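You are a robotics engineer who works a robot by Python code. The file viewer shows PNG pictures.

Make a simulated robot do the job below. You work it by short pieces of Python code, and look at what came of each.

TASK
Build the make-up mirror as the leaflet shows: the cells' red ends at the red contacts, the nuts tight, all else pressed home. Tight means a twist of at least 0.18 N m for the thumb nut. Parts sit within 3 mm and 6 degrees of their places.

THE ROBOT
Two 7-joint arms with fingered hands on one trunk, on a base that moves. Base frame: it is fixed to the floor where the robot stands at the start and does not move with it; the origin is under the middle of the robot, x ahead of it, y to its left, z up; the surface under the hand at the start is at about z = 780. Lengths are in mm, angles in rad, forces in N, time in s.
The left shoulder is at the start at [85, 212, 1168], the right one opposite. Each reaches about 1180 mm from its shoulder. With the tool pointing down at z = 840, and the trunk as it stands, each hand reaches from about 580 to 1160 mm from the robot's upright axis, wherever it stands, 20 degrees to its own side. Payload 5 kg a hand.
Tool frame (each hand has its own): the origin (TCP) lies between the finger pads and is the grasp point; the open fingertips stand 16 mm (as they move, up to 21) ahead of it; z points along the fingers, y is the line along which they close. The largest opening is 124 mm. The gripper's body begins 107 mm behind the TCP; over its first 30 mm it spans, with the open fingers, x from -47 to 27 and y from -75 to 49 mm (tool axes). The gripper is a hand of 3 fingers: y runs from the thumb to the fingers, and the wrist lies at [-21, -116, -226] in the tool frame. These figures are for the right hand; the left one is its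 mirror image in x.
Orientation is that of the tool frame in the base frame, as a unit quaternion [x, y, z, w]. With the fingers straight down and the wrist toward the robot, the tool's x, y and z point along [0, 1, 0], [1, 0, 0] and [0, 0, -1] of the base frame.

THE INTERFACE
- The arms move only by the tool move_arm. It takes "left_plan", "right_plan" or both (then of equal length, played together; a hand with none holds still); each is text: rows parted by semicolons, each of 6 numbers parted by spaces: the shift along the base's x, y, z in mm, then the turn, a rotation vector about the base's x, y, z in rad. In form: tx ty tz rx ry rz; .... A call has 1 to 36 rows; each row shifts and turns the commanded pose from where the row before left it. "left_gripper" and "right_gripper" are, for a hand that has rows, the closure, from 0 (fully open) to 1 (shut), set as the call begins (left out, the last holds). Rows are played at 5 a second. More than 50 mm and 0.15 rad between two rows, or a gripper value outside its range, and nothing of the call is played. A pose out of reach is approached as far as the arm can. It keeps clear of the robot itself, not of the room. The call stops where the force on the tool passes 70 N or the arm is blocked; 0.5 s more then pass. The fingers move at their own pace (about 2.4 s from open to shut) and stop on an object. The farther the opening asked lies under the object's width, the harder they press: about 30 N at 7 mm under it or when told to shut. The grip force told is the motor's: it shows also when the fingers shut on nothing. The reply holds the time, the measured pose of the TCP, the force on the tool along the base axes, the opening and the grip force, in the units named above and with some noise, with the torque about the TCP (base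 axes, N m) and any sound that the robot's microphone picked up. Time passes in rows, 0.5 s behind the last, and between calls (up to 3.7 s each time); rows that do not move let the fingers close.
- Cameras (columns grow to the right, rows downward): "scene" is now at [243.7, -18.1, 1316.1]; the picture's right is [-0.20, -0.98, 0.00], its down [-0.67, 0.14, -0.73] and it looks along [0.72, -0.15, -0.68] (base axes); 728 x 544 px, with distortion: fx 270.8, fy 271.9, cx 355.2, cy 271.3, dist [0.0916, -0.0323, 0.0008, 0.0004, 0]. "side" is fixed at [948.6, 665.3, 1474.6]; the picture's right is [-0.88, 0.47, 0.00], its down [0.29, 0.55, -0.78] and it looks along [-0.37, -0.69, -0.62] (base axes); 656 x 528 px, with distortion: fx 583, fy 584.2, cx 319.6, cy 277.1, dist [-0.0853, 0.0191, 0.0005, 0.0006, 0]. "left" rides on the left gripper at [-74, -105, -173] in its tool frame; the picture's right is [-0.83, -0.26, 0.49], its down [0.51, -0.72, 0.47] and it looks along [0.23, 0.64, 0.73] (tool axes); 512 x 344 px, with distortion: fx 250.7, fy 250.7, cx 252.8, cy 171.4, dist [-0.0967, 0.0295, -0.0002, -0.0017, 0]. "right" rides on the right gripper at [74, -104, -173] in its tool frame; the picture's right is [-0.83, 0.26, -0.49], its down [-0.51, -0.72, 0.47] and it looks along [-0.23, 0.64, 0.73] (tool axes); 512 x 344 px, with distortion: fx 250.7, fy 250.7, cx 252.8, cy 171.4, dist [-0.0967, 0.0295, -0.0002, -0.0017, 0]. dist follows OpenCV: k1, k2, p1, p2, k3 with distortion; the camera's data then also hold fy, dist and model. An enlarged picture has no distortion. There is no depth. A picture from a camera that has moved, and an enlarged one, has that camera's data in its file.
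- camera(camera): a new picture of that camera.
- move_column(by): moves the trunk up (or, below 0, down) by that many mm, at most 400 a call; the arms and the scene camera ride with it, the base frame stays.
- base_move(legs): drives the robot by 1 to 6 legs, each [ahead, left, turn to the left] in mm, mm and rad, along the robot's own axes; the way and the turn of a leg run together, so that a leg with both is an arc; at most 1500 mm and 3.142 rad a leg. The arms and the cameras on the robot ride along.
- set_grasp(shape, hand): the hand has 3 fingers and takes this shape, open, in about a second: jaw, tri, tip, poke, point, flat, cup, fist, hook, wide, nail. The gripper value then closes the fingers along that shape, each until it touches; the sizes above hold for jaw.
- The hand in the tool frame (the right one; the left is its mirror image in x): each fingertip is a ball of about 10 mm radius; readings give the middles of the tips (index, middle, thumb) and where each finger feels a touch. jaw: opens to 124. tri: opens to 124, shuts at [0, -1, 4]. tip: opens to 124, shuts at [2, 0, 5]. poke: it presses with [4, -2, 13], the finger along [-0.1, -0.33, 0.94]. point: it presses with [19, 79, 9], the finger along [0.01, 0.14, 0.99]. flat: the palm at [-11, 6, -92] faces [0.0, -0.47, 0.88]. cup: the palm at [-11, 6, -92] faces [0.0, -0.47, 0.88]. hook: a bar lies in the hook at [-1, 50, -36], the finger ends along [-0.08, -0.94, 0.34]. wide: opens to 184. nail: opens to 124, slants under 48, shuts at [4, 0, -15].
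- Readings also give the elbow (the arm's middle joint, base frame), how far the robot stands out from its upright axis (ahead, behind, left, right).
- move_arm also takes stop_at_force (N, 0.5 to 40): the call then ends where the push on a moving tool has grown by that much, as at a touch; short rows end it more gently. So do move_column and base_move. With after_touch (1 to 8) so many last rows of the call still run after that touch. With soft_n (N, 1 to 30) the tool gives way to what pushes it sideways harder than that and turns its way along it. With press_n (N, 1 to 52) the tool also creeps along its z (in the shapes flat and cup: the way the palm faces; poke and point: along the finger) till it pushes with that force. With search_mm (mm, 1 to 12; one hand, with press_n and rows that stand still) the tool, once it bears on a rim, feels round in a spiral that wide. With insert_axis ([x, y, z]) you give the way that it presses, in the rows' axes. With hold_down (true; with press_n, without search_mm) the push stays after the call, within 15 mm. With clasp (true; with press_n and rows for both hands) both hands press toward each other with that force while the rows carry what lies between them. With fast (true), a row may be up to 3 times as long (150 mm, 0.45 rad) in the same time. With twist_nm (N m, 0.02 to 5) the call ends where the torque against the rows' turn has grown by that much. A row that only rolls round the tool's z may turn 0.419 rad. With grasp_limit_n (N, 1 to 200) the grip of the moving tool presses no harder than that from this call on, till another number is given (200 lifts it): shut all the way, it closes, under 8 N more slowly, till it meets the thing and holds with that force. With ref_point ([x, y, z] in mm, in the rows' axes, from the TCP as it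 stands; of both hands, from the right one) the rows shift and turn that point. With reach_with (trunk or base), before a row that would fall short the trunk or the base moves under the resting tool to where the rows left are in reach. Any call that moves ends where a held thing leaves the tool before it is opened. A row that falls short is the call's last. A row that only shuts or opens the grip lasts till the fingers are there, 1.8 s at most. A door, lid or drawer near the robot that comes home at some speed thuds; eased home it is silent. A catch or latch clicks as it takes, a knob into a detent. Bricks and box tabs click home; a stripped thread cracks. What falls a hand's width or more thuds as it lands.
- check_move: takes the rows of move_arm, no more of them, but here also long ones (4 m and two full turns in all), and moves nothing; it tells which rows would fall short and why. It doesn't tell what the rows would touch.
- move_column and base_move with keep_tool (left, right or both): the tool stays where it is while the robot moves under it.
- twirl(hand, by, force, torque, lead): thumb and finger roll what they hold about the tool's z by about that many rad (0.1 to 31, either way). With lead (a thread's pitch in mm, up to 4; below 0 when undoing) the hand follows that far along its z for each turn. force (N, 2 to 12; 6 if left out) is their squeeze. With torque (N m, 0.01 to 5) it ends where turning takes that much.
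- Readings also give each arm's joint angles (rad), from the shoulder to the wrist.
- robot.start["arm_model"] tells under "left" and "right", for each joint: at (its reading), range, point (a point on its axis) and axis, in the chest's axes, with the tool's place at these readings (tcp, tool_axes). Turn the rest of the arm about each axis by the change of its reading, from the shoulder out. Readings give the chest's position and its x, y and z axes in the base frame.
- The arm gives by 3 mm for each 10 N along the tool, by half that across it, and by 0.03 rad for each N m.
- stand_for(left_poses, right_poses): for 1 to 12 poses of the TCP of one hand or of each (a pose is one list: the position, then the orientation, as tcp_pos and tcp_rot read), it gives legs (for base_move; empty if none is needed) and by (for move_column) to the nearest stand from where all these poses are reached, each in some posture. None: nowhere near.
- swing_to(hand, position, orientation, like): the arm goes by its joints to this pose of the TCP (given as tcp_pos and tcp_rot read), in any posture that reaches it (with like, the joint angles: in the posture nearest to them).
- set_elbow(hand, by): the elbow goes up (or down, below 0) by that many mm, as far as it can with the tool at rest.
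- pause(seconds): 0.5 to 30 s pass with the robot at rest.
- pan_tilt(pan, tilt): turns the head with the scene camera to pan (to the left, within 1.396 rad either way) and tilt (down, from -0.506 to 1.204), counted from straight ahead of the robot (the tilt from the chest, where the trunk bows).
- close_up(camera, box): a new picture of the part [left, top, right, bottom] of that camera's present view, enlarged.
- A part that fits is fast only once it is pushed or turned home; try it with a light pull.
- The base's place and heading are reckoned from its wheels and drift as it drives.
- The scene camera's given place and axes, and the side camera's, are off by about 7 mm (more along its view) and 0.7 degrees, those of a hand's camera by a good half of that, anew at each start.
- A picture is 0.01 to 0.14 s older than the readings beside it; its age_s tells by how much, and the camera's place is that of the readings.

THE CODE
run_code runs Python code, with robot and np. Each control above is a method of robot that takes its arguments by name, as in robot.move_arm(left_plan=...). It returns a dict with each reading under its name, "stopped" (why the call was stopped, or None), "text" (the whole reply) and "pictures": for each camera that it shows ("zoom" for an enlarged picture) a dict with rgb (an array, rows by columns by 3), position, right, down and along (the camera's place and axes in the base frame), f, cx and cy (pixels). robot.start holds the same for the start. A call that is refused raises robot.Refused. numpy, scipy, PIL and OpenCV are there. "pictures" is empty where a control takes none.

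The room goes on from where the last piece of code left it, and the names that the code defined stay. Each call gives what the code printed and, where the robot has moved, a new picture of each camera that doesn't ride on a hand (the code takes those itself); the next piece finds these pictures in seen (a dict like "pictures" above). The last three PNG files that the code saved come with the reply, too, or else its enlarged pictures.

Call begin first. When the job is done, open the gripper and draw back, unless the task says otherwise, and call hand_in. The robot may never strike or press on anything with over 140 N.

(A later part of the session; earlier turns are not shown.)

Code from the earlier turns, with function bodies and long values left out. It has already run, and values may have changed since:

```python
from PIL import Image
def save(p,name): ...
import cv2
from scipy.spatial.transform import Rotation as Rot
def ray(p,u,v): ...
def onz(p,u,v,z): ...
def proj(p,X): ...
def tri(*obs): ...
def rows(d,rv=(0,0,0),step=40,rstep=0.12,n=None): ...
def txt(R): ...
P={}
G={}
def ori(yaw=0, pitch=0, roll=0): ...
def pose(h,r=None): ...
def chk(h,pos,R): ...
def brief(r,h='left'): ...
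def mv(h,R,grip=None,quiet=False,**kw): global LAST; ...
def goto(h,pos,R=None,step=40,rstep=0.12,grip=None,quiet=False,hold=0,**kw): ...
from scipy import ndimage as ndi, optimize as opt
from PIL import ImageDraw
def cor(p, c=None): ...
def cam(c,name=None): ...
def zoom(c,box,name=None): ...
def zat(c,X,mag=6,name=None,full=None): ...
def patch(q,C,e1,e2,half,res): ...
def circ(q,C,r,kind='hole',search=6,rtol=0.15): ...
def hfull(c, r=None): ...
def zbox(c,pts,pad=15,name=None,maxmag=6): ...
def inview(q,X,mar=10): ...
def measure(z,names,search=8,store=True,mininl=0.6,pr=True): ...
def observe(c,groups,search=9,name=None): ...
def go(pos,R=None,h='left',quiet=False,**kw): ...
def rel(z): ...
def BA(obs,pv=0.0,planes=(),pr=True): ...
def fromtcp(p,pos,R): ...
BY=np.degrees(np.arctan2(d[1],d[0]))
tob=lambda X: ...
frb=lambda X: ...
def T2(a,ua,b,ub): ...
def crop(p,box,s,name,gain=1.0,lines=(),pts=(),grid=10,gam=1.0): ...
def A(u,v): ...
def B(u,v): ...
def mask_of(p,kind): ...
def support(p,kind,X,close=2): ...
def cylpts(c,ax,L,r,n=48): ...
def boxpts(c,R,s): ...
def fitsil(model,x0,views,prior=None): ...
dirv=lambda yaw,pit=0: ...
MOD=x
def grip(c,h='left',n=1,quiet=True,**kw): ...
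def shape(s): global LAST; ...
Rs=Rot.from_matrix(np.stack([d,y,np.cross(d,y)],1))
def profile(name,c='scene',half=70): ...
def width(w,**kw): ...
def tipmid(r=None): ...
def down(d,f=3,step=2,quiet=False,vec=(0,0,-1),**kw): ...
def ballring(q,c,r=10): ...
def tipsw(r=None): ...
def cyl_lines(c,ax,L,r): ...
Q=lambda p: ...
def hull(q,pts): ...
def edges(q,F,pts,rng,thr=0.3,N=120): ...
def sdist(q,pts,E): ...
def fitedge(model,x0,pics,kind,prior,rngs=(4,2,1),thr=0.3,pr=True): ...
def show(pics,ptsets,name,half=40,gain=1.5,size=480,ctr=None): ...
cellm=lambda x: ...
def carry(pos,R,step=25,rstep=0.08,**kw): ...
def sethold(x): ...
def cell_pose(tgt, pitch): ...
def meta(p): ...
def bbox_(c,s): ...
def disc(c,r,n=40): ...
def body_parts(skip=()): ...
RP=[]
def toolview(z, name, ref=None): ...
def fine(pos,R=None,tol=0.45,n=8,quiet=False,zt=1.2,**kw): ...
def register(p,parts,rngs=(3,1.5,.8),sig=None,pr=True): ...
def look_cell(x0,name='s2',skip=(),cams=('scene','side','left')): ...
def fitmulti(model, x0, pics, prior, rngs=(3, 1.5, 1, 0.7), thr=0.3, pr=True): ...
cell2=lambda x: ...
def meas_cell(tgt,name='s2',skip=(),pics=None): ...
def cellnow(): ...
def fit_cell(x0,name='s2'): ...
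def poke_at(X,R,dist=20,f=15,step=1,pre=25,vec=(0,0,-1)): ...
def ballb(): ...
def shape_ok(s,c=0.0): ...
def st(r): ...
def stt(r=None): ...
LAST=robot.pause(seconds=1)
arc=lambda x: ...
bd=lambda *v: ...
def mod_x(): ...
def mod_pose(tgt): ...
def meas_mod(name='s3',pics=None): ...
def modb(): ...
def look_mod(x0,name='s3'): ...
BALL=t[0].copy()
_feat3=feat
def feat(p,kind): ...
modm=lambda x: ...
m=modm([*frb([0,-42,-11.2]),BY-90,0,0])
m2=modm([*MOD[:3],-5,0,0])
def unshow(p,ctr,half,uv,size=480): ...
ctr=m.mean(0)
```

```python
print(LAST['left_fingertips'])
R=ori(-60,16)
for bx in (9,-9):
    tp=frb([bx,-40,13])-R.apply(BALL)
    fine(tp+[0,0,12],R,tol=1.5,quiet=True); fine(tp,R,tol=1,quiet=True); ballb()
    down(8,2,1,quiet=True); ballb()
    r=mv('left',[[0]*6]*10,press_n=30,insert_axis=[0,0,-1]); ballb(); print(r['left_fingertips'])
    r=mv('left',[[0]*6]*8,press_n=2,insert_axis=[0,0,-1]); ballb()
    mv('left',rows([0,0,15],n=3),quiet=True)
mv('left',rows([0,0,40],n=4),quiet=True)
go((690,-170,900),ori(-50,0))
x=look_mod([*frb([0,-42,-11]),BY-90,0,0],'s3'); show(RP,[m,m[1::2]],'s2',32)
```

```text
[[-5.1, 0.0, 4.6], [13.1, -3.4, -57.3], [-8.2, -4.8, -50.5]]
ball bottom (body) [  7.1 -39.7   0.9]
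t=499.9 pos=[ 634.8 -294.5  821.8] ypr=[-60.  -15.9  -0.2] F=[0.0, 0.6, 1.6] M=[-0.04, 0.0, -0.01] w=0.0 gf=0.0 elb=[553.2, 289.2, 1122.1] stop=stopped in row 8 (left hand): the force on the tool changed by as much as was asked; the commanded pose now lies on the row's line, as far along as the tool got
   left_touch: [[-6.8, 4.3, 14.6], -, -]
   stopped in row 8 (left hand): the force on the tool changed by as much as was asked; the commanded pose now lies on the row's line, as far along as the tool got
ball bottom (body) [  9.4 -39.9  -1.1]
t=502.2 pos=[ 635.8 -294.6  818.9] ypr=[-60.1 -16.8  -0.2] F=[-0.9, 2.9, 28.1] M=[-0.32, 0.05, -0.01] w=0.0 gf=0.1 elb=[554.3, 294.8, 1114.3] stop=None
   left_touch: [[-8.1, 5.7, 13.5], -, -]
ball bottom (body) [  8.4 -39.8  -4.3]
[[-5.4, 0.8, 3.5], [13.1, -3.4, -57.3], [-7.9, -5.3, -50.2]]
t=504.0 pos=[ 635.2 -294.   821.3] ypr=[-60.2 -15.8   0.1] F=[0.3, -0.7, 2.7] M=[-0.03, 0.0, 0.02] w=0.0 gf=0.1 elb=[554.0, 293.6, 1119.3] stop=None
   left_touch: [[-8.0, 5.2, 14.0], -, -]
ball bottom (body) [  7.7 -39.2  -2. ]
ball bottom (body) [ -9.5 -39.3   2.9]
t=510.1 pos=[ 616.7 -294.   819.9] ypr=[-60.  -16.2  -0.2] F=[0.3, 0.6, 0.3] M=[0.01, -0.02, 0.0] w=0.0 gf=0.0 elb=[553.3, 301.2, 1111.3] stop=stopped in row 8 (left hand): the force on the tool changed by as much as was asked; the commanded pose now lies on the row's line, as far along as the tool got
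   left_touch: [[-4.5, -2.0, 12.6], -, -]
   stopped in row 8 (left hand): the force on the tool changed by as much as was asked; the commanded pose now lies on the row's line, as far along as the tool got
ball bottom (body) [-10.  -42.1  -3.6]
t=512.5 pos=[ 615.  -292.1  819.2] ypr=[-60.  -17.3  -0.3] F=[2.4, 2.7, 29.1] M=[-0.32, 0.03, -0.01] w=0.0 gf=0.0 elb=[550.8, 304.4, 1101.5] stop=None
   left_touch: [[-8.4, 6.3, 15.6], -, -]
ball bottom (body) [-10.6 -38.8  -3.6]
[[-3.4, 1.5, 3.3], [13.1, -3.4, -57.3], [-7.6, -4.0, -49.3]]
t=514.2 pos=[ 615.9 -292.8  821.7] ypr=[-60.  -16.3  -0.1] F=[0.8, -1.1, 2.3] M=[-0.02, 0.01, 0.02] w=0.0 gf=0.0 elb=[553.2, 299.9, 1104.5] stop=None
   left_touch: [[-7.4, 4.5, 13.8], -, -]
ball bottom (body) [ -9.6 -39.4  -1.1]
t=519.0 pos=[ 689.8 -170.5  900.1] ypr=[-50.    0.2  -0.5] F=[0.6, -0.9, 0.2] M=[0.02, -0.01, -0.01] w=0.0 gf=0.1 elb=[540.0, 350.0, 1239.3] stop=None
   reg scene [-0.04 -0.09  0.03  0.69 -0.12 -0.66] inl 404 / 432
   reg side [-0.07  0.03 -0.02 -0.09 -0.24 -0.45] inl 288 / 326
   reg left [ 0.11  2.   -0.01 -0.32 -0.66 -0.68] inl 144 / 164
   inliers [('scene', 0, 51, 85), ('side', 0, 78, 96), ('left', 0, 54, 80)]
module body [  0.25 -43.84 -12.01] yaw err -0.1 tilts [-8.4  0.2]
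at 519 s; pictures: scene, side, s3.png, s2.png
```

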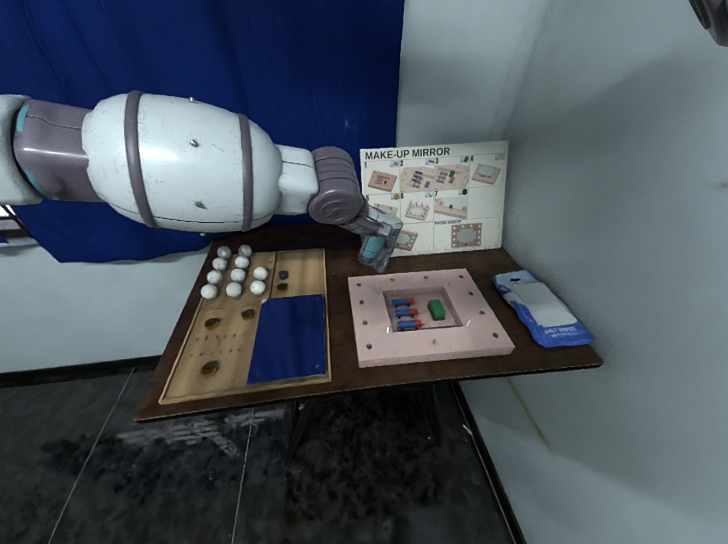

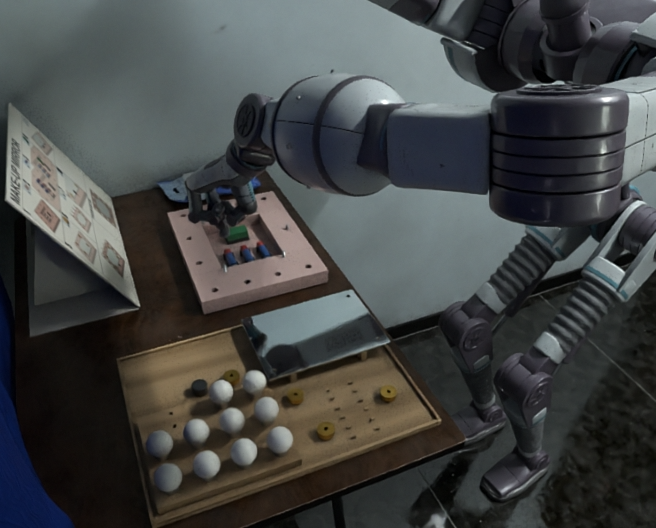

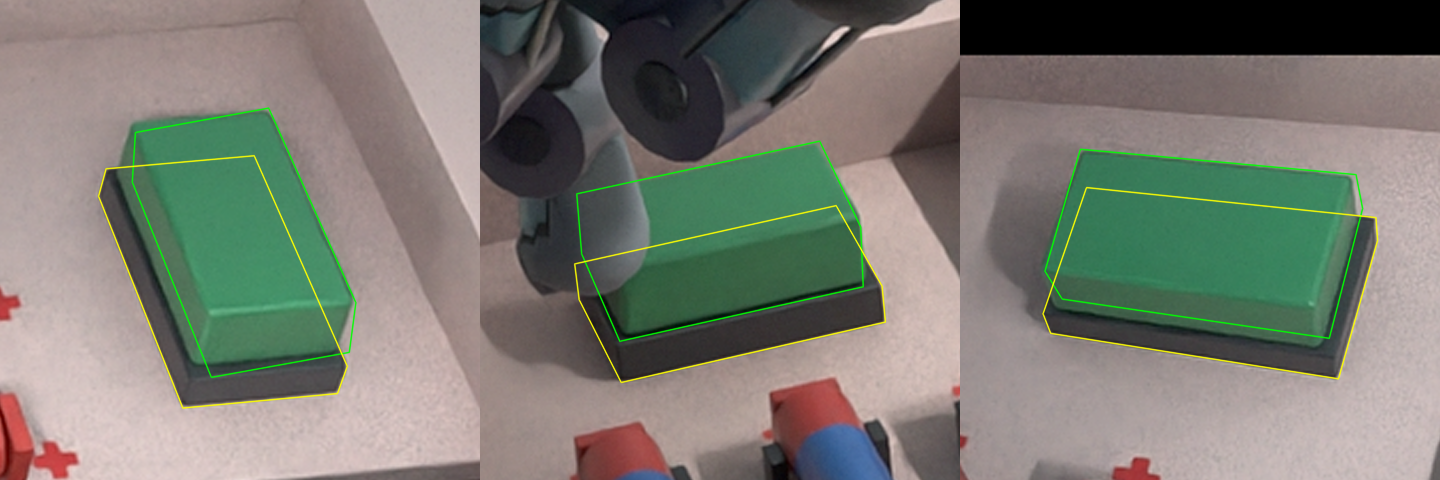

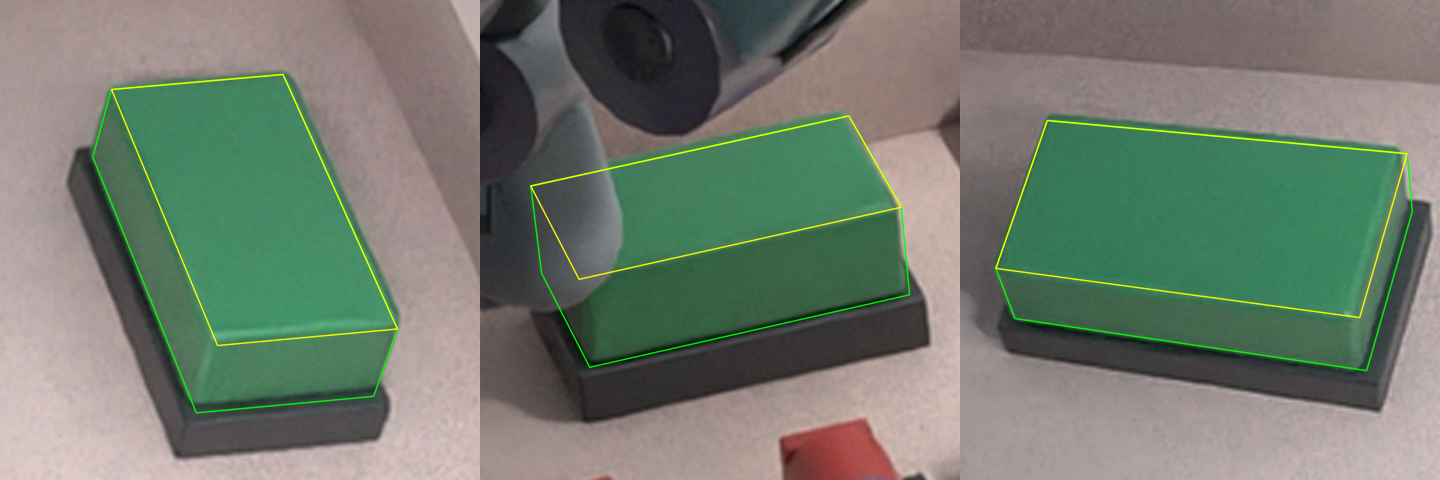

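```python
go((680,-20,1020),ori(-50)); go(np.array([660,40,1080.]),Rs)
r=shape('wide'); grip(0.0); r=grip(0.0); print(r['left_fingertips'],r['left_grip_width'])
for c in (0.1,0.16,0.21):
    r=grip(c); r=grip(c); print(c,r['left_fingertips'],r['left_grip_width'])
SCN=[cam('scene')]
def profile(name,c='scene',half=70,res=0.2):
    p,R=pose('left'); z=zbox(c,[p+R.apply([0,0,-25])],half+5); M=R.as_matrix()
    im,a=patch(cor(z),p+R.apply([0,0,-25]),M[:,1],M[:,2],half,res)
    I=Image.fromarray(np.clip(255*(im/255*1.5)**.8,0,255).astype(np.uint8)); D=ImageDraw.Draw(I)
    for k in range(-half,half+1,5):
        x=(k+half)/res
        if k%10==0: D.line([(x,0),(x,2*half/res)],fill=(90,90,0)); D.text((x+2,2),str(k),fill='yellow')
        if (k-25)%10==0: D.line([(0,x),(2*half/res,x)],fill=(90,90,0)); D.text((2,x+2),str(k-25),fill='yellow')
    for t in LAST['left_fingertips']:
        x,yv=(t[1]+half)/res,(t[2]+25+half)/res; D.ellipse([x-10/res,yv-10/res,x+10/res,yv+10/res],outline=(255,0,0))
    I.crop((0,0,I.size[0],int((half+60)/res))).save(name+'.png')
profile('a',half=110,res=.19)
```

```text
t=521.5 pos=[ 680.9  -21.2 1019.3] ypr=[-49.7   0.2   0.2] F=[-0.5, 0.0, 0.8] M=[-0.01, 0.0, -0.01] w=0.0 gf=0.0 elb=[459.6, 489.0, 1298.3] stop=None
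t=524.2 pos=[ 660.1   40.4 1081. ] ypr=[-82.2   0.4 -29.6] F=[-0.6, 0.6, 0.1] M=[0.02, -0.01, 0.01] w=0.0 gf=0.0 elb=[467.9, 490.8, 1217.6] stop=None
[[-7.0, 101.4, -19.1], [14.6, 101.2, -18.5], [-0.5, -103.4, -20.4]] 183.7
0.1 [[-8.1, 91.3, -11.2], [15.1, 91.8, -8.9], [-0.1, -94.4, -10.6]] 167.4
0.16 [[-8.4, 86.6, -5.5], [15.2, 87.1, -5.3], [-0.9, -87.8, -7.1]] 154.4
0.21 [[-7.8, 81.5, -3.2], [14.4, 83.3, -1.6], [0.2, -82.9, -5.2]] 146.8
at 531 s; pictures: scene, side, a.png
```

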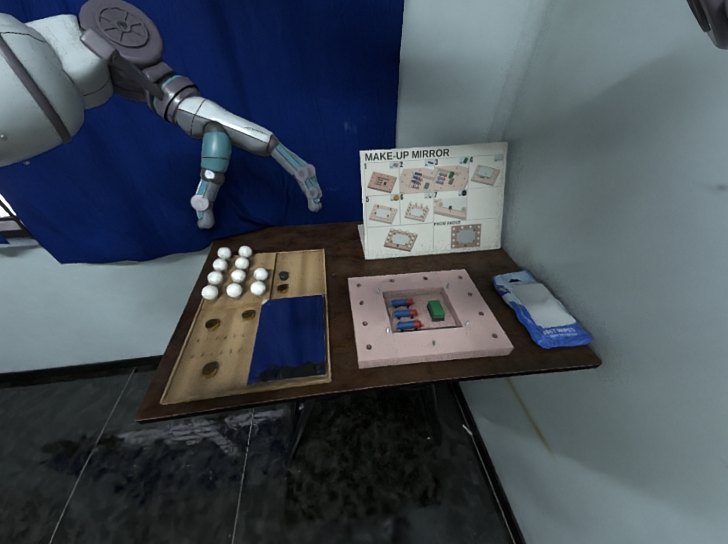

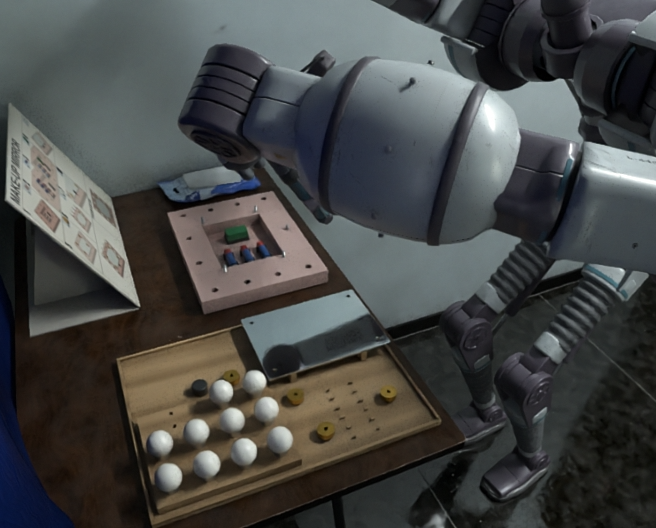

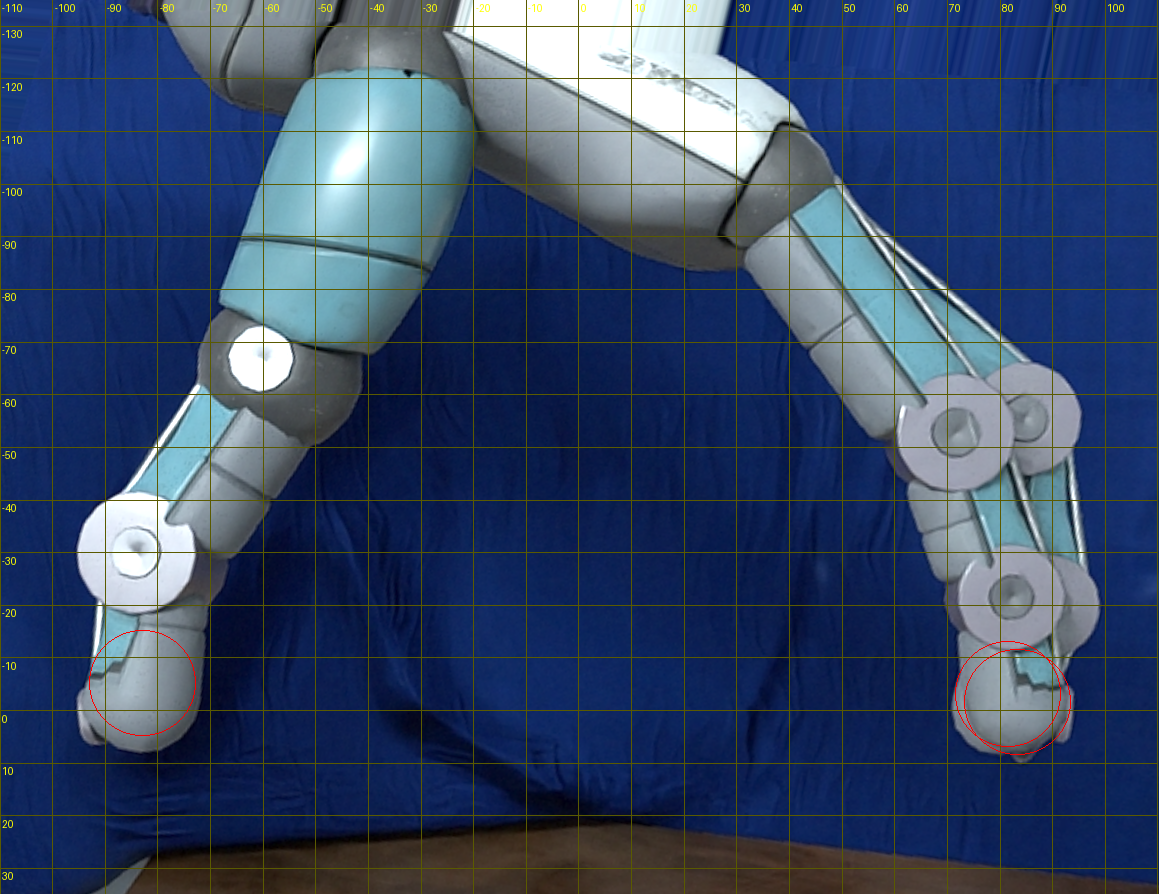

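```python
MC=np.mean([G[n] for n in ('mhFR','mhNR','mhNL','mhFL')],0); MY=-5.52; print(MC)
grip(0.13); grip(0.13); print(LAST['left_fingertips'],LAST['left_grip_width'])
Rw=ori(MY-90); tp=MC-Rw.apply([11,-0.5,0]); print(tp)
go((tp[0],tp[1],950),Rw); fine([tp[0],tp[1],830],Rw,tol=.6)
SCN=[cam('scene')]
mirm=lambda x:boxpts(x[:3],Rot.from_euler('ZYX',x[3:6],degrees=True),np.array([208,146,3.]))
XM=np.array([*MC-[0,0,1.5],MY,0,0])
z=[zbox(k,[MC],135) for k in ('scene','side')]
show(z,[mirm(XM)]+[ballring(cor(z[0]),a) for a in tipsw()],'s3',135,size=700)
```

```text
[623.617  43.591 809.191]
[[-8.0, 89.6, -8.1], [14.9, 90.6, -7.2], [0.0, -90.7, -7.6]] 159.4
[612.62   44.152 809.191]
t=534.4 pos=[612.3  44.2 949.2] ypr=[-96.    0.2  -0.5] F=[0.6, -0.2, -0.4] M=[-0.01, 0.0, 0.0] w=159.4 gf=0.1 elb=[432.8, 543.9, 1182.2] stop=None
it 1 err [-0.   0.1  0.5] t=536.0 pos=[612.6  44.3 830.5] ypr=[-95.7   0.2  -0.1] F=[0.2, 0.2, -0.1] M=[0.0, 0.01, 0.02] w=159.4 gf=0.0 elb=[434.4, 537.0, 1126.6] stop=None
at 536 s; pictures: scene, side, s3.png
```

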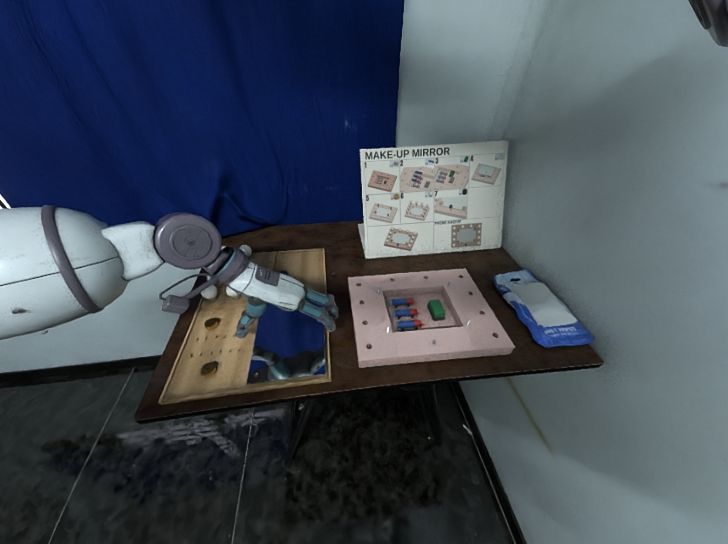

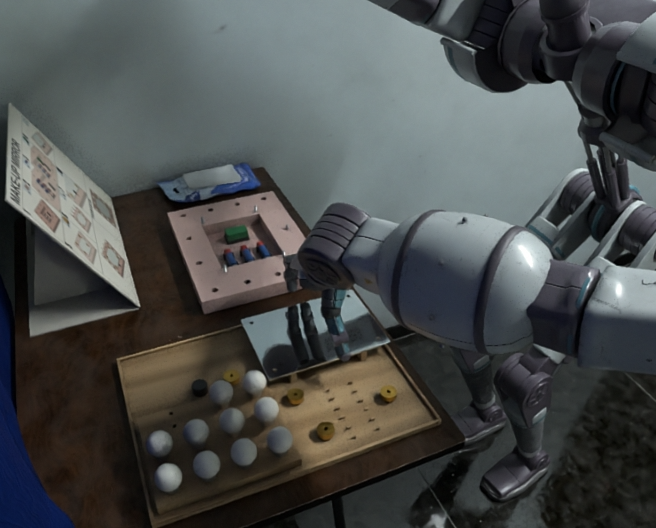

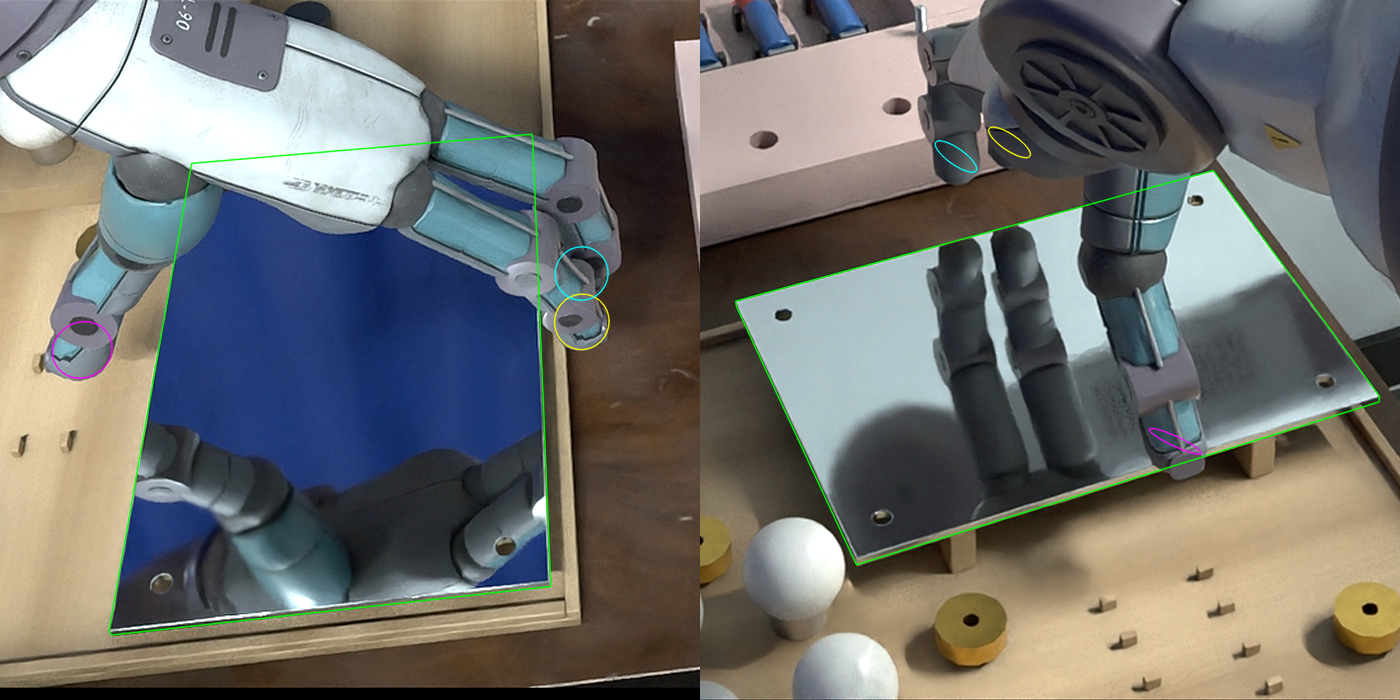

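```python
r=mv('left',rows([0,0,-25],step=2.5),stop_at_force=4)
if not r['stopped']:
    fine([tp[0],tp[1],805],Rw,tol=.5,zt=.7)
    r=grip(0.19,n=3,quiet=False,grasp_limit_n=6); print(r['left_fingertips'])
    r=grip(0.26,n=6,quiet=False,grasp_limit_n=8); print(r['left_fingertips'])
    z=[zbox(k,[MC],135) for k in ('scene','side')]
    show(z,[mirm(XM)],'s3',135,size=700)
```

```text
t=538.4 pos=[612.2  45.8 805.7] ypr=[-95.7   0.2  -0.1] F=[-0.7, 0.4, -0.5] M=[-0.01, 0.02, -0.01] w=159.4 gf=0.1 elb=[431.6, 536.3, 1112.1] stop=None
it 1 err [-0.4 -0.1  0.4] t=539.0 pos=[612.2  44.1 805.4] ypr=[-95.3   0.2  -0. ] F=[0.4, 1.0, 0.3] M=[0.02, -0.02, 0.02] w=159.4 gf=0.0 elb=[431.6, 536.3, 1112.1] stop=None
t=540.3 pos=[612.2  44.1 805.5] ypr=[-95.3   0.2  -0. ] F=[-0.3, -0.5, -0.5] M=[-0.01, 0.01, 0.03] w=149.1 gf=0.0 elb=[431.6, 536.3, 1112.1] stop=None
[[-8.4, 83.4, -4.8], [15.1, 85.3, -3.3], [-0.9, -84.9, -4.4]]
t=542.1 pos=[612.7  44.3 805.4] ypr=[-95.3   0.1  -0. ] F=[0.6, -1.0, 1.9] M=[0.0, 0.02, 0.0] w=141.9 gf=8.1 elb=[431.6, 536.3, 1112.1] stop=None
   left_touch: [[-8.8, 72.5, -3.7], [15.0, 72.3, 0.1], [-0.4, -74.3, -3.6]]
[[-8.9, 80.4, -1.3], [15.1, 80.2, 0.6], [-0.1, -81.8, -3.8]]
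at 542 s; pictures: scene, side, s3.png
```

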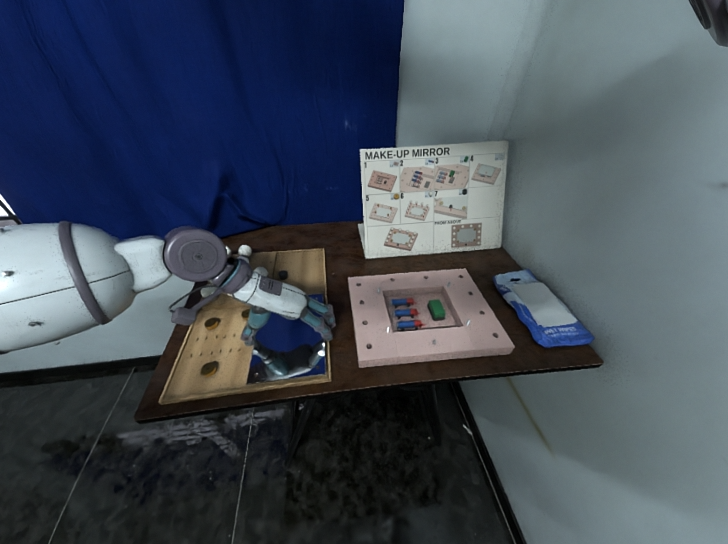

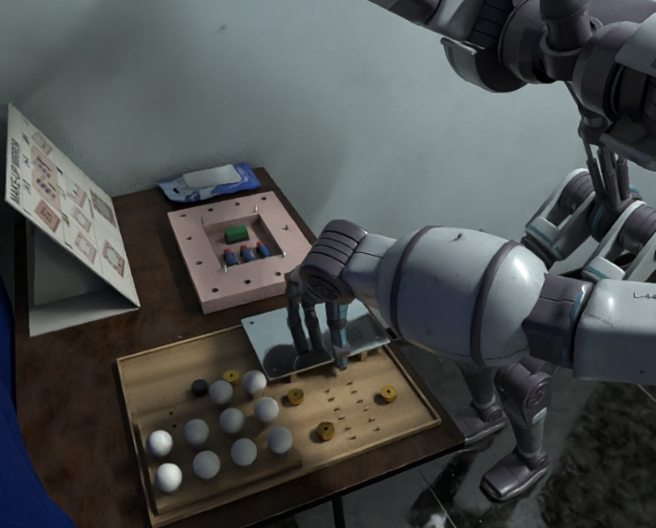

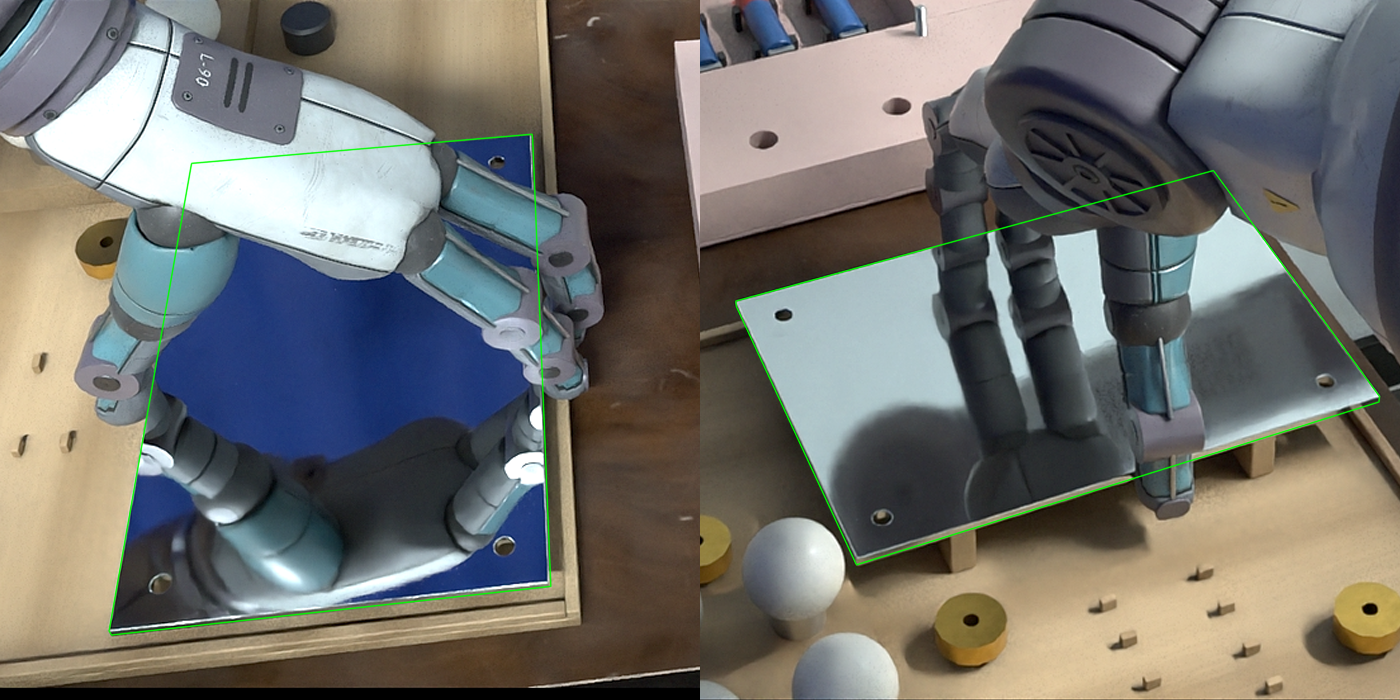

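```python
r=grip(0.30,n=4,quiet=False,grasp_limit_n=18); print(r['left_fingertips'])
p0,R0_=pose('left'); HR=dict(c=R0_.inv().apply(XM[:3]-p0),R=R0_.inv()*Rot.from_euler('z',MY,degrees=True)); print(HR['c'])
r=mv('left',rows([0,0,7],step=2)+[[0]*6]*3); print(r['left_fingertips'])
def mir_x():
    p,R=pose('left'); return np.r_[p+R.apply(HR['c']),(R*HR['R']).as_euler('ZYX',degrees=True)]
z1=[zbox(k,[MC],135) for k in ('scene','side')]; show(z1,[mirm(mir_x())],'s2',135,size=700)
LAST=robot.pause(seconds=5); brief(LAST); print(LAST['left_fingertips'])
z=[zbox(k,[MC],135) for k in ('scene','side')]; show(z,[mirm(mir_x())],'s3',135,size=700)
```

```text
t=543.2 pos=[612.2  44.2 805.9] ypr=[-95.3   0.1  -0. ] F=[-1.2, -1.9, 2.5] M=[0.02, 0.04, 0.01] w=139.8 gf=18.0 elb=[432.0, 538.0, 1114.8] stop=None
   left_touch: [[-7.8, 72.8, -3.7], [15.9, 72.1, -0.2], [0.4, -74.5, -4.1]]
[[-7.7, 79.1, -0.1], [15.1, 79.0, 0.5], [-0.6, -81.6, -3.1]]
[11.424 -0.447 -1.791]
t=544.6 pos=[615.2  44.1 812.7] ypr=[-95.3   0.2  -0.1] F=[0.2, -0.1, -2.2] M=[0.02, 0.01, -0.01] w=139.9 gf=18.2 elb=[433.9, 536.6, 1119.3] stop=None
   left_touch: [[-9.5, 70.6, -4.2], [16.2, 71.9, 1.3], [0.4, -75.1, -2.9]]
[[-8.0, 79.3, -0.8], [15.1, 79.0, 0.5], [-0.6, -81.6, -3.1]]
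t=549.6 pos=[615.2  44.  812.7] ypr=[-95.3   0.2  -0.1] F=[0.7, 0.6, -3.2] M=[0.0, 0.02, 0.0] w=140.4 gf=17.7 elb=[433.9, 536.6, 1119.3] stop=None
   left_touch: [[-9.4, 72.2, -3.4], [15.3, 72.0, 1.0], [-0.2, -74.6, -3.1]]
[[-7.4, 80.0, -1.4], [14.1, 79.9, 0.5], [0.5, -81.5, -3.1]]
at 550 s; pictures: scene, side, s2.png, s3.png
```

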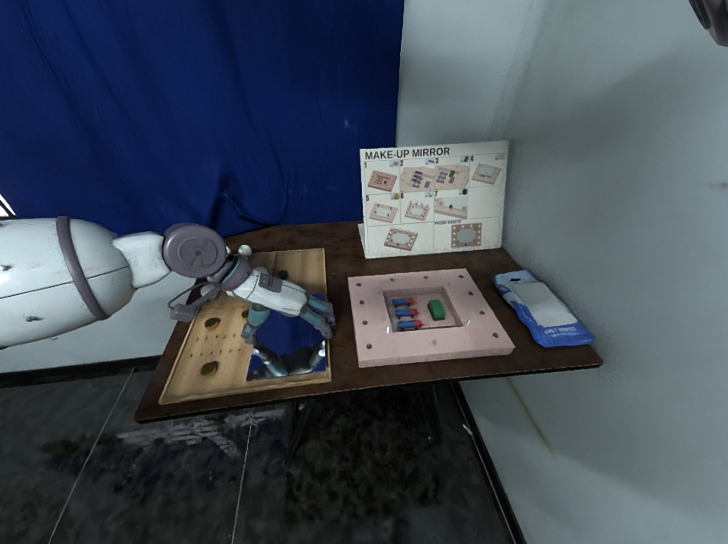

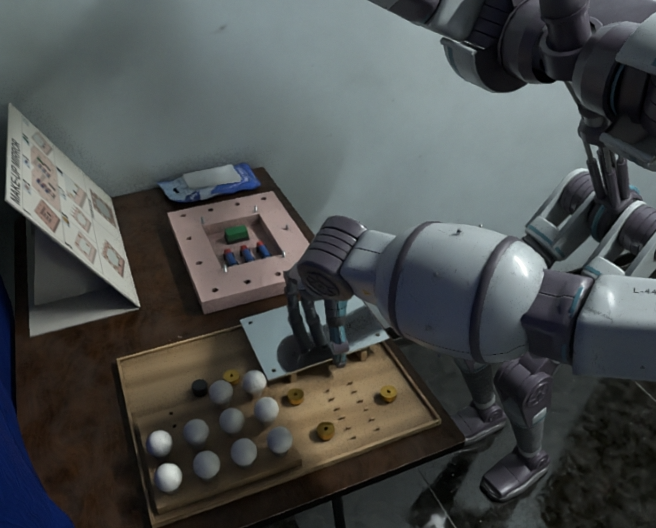

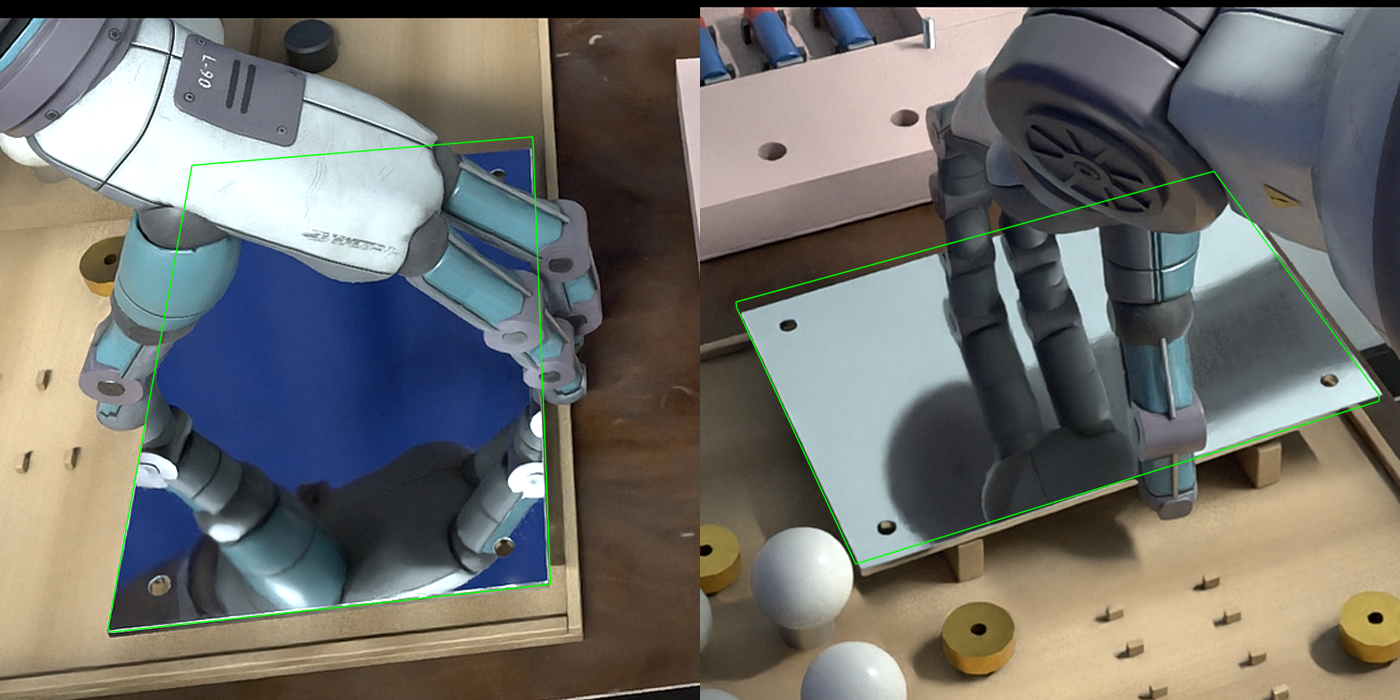

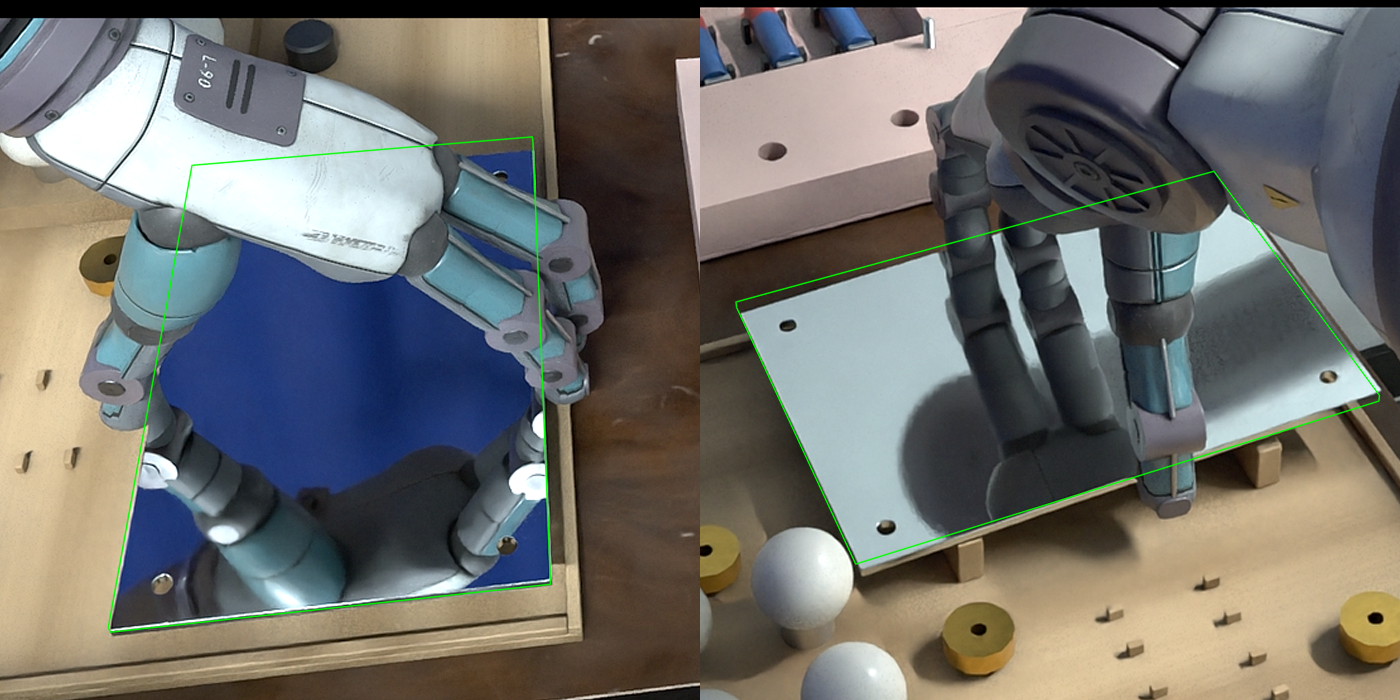

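```python
r=mv('left',rows([-2.5,0,-7.3],step=1.2),stop_at_force=5)
r=grip(0.16,n=3,quiet=False); print(r['left_fingertips'])
z=[zbox(k,[MC],135) for k in ('scene','side')]; show(z,[mirm(XM)],'s2',135,size=700)
crop(P['sd_well'],(360,50,610,230),4,'a',1.3)
q=cor(P['sd_well']); print([ (h,proj(q,frb([-58,-89,h])).round(1)) for h in (0,14,16)],[ (h,proj(q,frb([-98,0,h])).round(1)) for h in (0,10,12)], q['f']/((G['shaft']-q['position'])@q['along']))
```

```text
t=551.3 pos=[612.1  45.  806.4] ypr=[-95.3   0.2  -0. ] F=[1.3, 0.8, 0.5] M=[0.11, 0.01, 0.01] w=140.6 gf=17.2 elb=[432.7, 538.2, 1114.7] stop=None
   left_touch: [[-9.6, 72.0, -4.1], [14.7, 73.1, -0.3], [-0.2, -73.2, -2.4]]
t=552.8 pos=[611.6  44.7 806. ] ypr=[-95.3   0.2  -0. ] F=[0.7, 0.7, 0.6] M=[0.03, 0.01, 0.04] w=154.7 gf=0.0 elb=[432.7, 538.2, 1114.7] stop=None
[[-9.2, 85.8, -6.2], [15.4, 87.0, -5.5], [-0.2, -87.5, -6.6]]
[(0, array([393.5, 102.8])), (14, array([390.8,  69.5])), (16, array([390.4,  64.7]))] [(0, array([581.7, 204.4])), (10, array([580.6, 180.1])), (12, array([580.4, 175.2]))] 2.899447603864387
at 553 s; pictures: scene, side, s2.png, a.png
```

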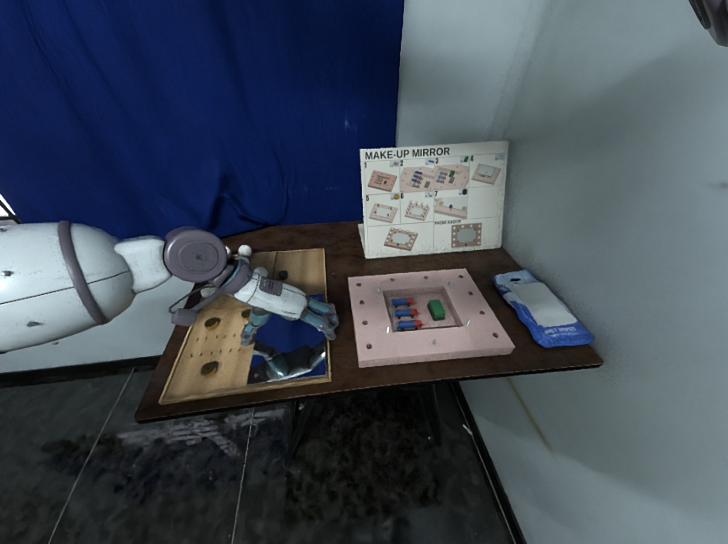

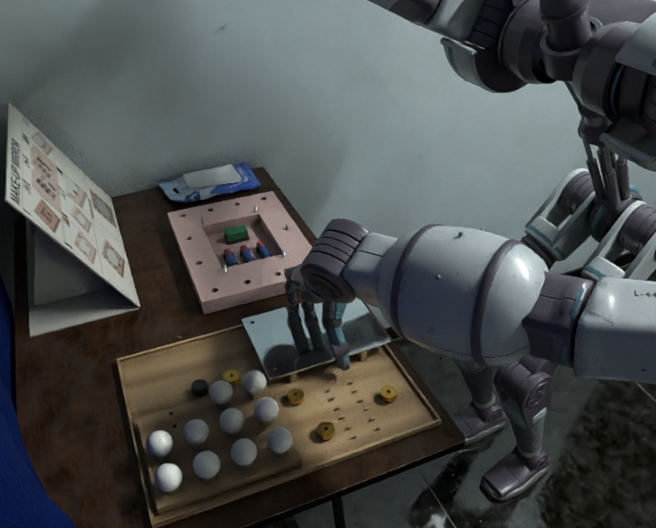

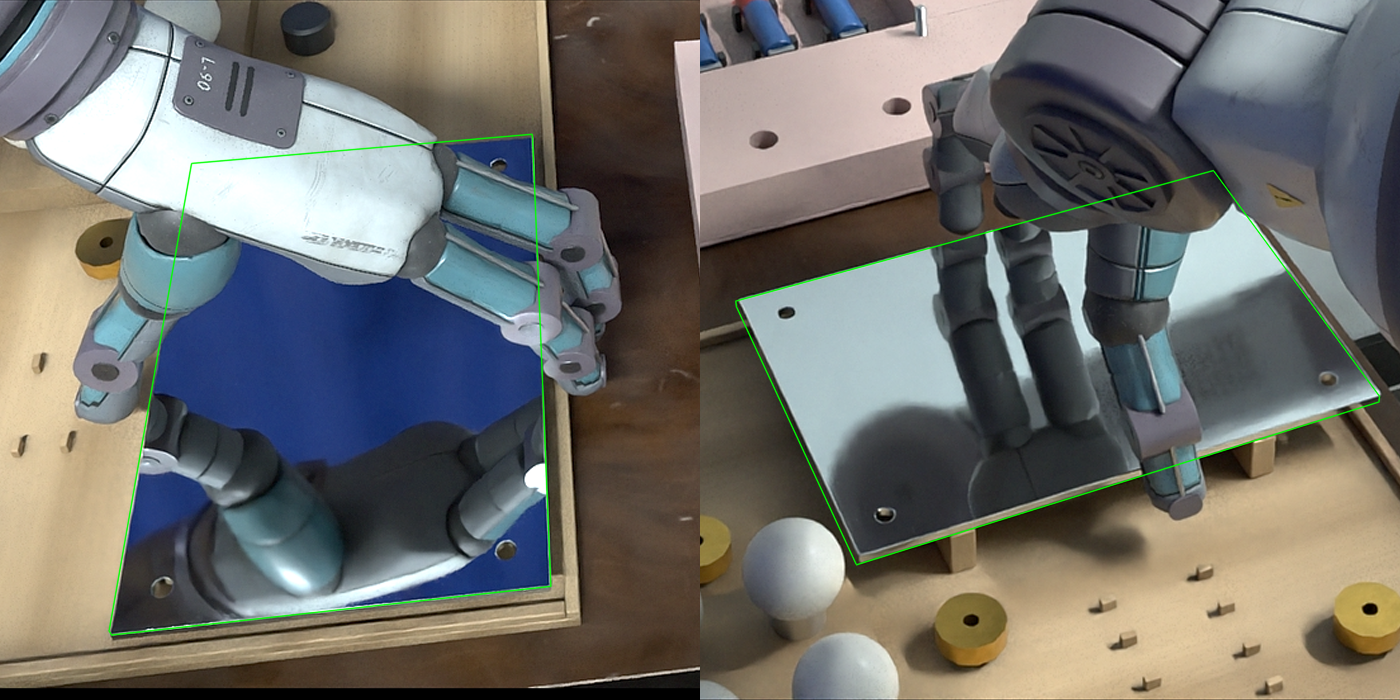

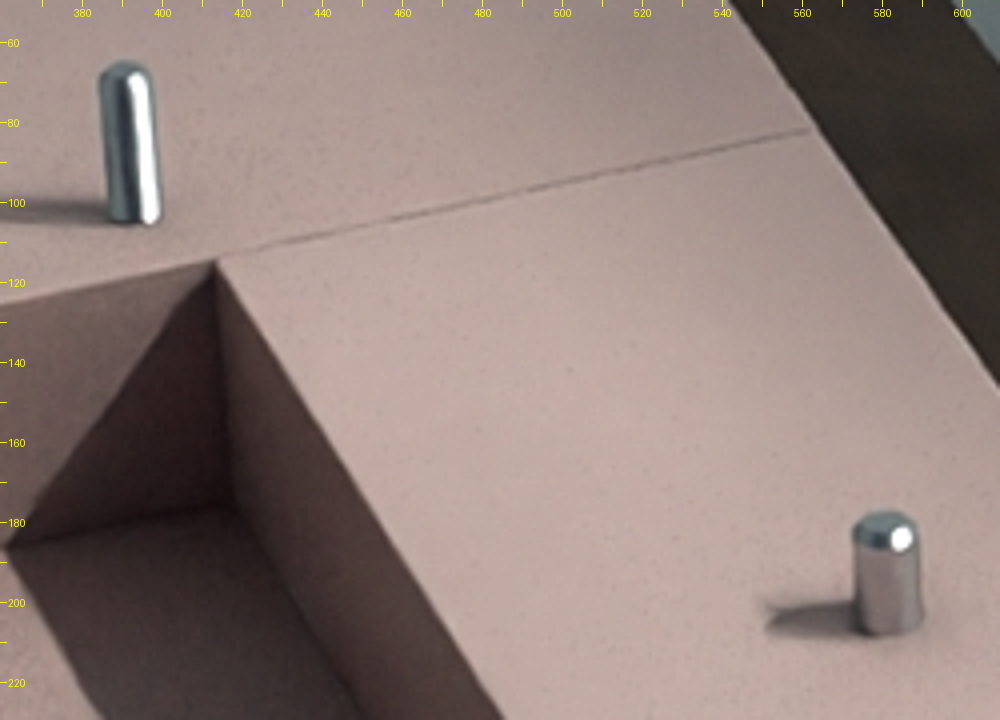

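```python
HOL=np.array([[89,58,1.5],[89,-58,1.5],[-89,58,1.5],[-89,-58,1.5]])
def ringfind(q,C,Rm_,r=3.1,search=3.5):
    M=Rm_.as_matrix(); res=0.1; im,a=patch(q,C,M[:,0],M[:,1],r+search+2,res)
    g=ndi.gaussian_filter(np.log(im+15),(1.5,1.5,0)); gy,gx=np.gradient(g,axis=(0,1))
    xx=(gx*gx).sum(2); yy=(gy*gy).sum(2); xy=(gx*gy).sum(2); m=np.sqrt(xx+yy); t=0.5*np.percentile(m,92)+1e-4; n=(m+t)**2
    k=int(r/res+4); ax=np.arange(-k,k+1); KX,KY=np.meshgrid(ax,ax); D=np.hypot(KX,KY)+1e-6; w=np.exp(-((D-r/res)/2.0)**2); w/=w.sum()
    c2=(KX**2-KY**2)/D**2; s2=2*KX*KY/D**2
    S=cv2.filter2D((xx-yy)/n,-1,w*c2)+cv2.filter2D(2*xy/n,-1,w*s2); S[np.hypot(*np.meshgrid(a,a))>search]=-9
    i,j=np.unravel_index(S.argmax(),S.shape); return proj(q,C+a[j]*M[:,0]+a[i]*M[:,1]),float(S[i,j])
def holes_of(x): return x[:3]+Rot.from_euler('ZYX',x[3:6],degrees=True).apply(HOL)
def fit_mir(x0,pics,searches=(5,2),minsc=0.2,prior=(3,3,3,2,2,2),name='s3',extra=None):
    x=np.array(x0,float); qs=[Q(p) for p in pics]
    for s in searches:
        Rm_=Rot.from_euler('ZYX',x[3:6],degrees=True); H=holes_of(x); ob=[]
        for iq,q in enumerate(qs):
            for i in range(4):
                if not inview(q,H[i],6): continue
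                uv,sc=ringfind(q,H[i],Rm_,search=s)
                if sc>minsc: ob.append((iq,i,uv,sc,((H[i]-q['position'])@q['along'])/q['f']))
        f=lambda x:np.concatenate([(proj(qs[iq],holes_of(x)[i])-uv)*k for iq,i,uv,sc,k in ob]+[(x-x0)/np.array(prior)*0.15])
        x=opt.least_squares(f,x,loss='cauchy',f_scale=.5).x
    e=f(x)[:-6].reshape(-1,2); print('   ',[(qs[iq]['cam'],i,round(sc,2),round(float(np.linalg.norm(ee)),2)) for (iq,i,uv,sc,k),ee in zip(ob,e)])
    H=holes_of(x); rowsI=[]
    for p in pics:
        ims=[]
        for i in range(4):
            show([p],[disc(H[i],3.1)]+(extra or []),'tmp',14,size=260,ctr=H[i]-[0,0,3]); ims.append(np.array(Image.open('tmp.png')))
        rowsI.append(np.hstack(ims))
    import os; os.remove('tmp.png'); Image.fromarray(np.vstack(rowsI)).save(name+'.png')
    return x
XM=fit_mir(XM,z); print(XM)
```

```text
[('scene', 1, 0.32, 0.24), ('scene', 2, 0.25, 0.64), ('scene', 3, 0.36, 0.12), ('side', 0, 0.34, 0.05), ('side', 1, 0.53, 0.17), ('side', 2, 0.32, 0.15)]
[622.28   43.218 807.607  -5.587  -0.083   0.36 ]
at 553 s; pictures: s3.png
```

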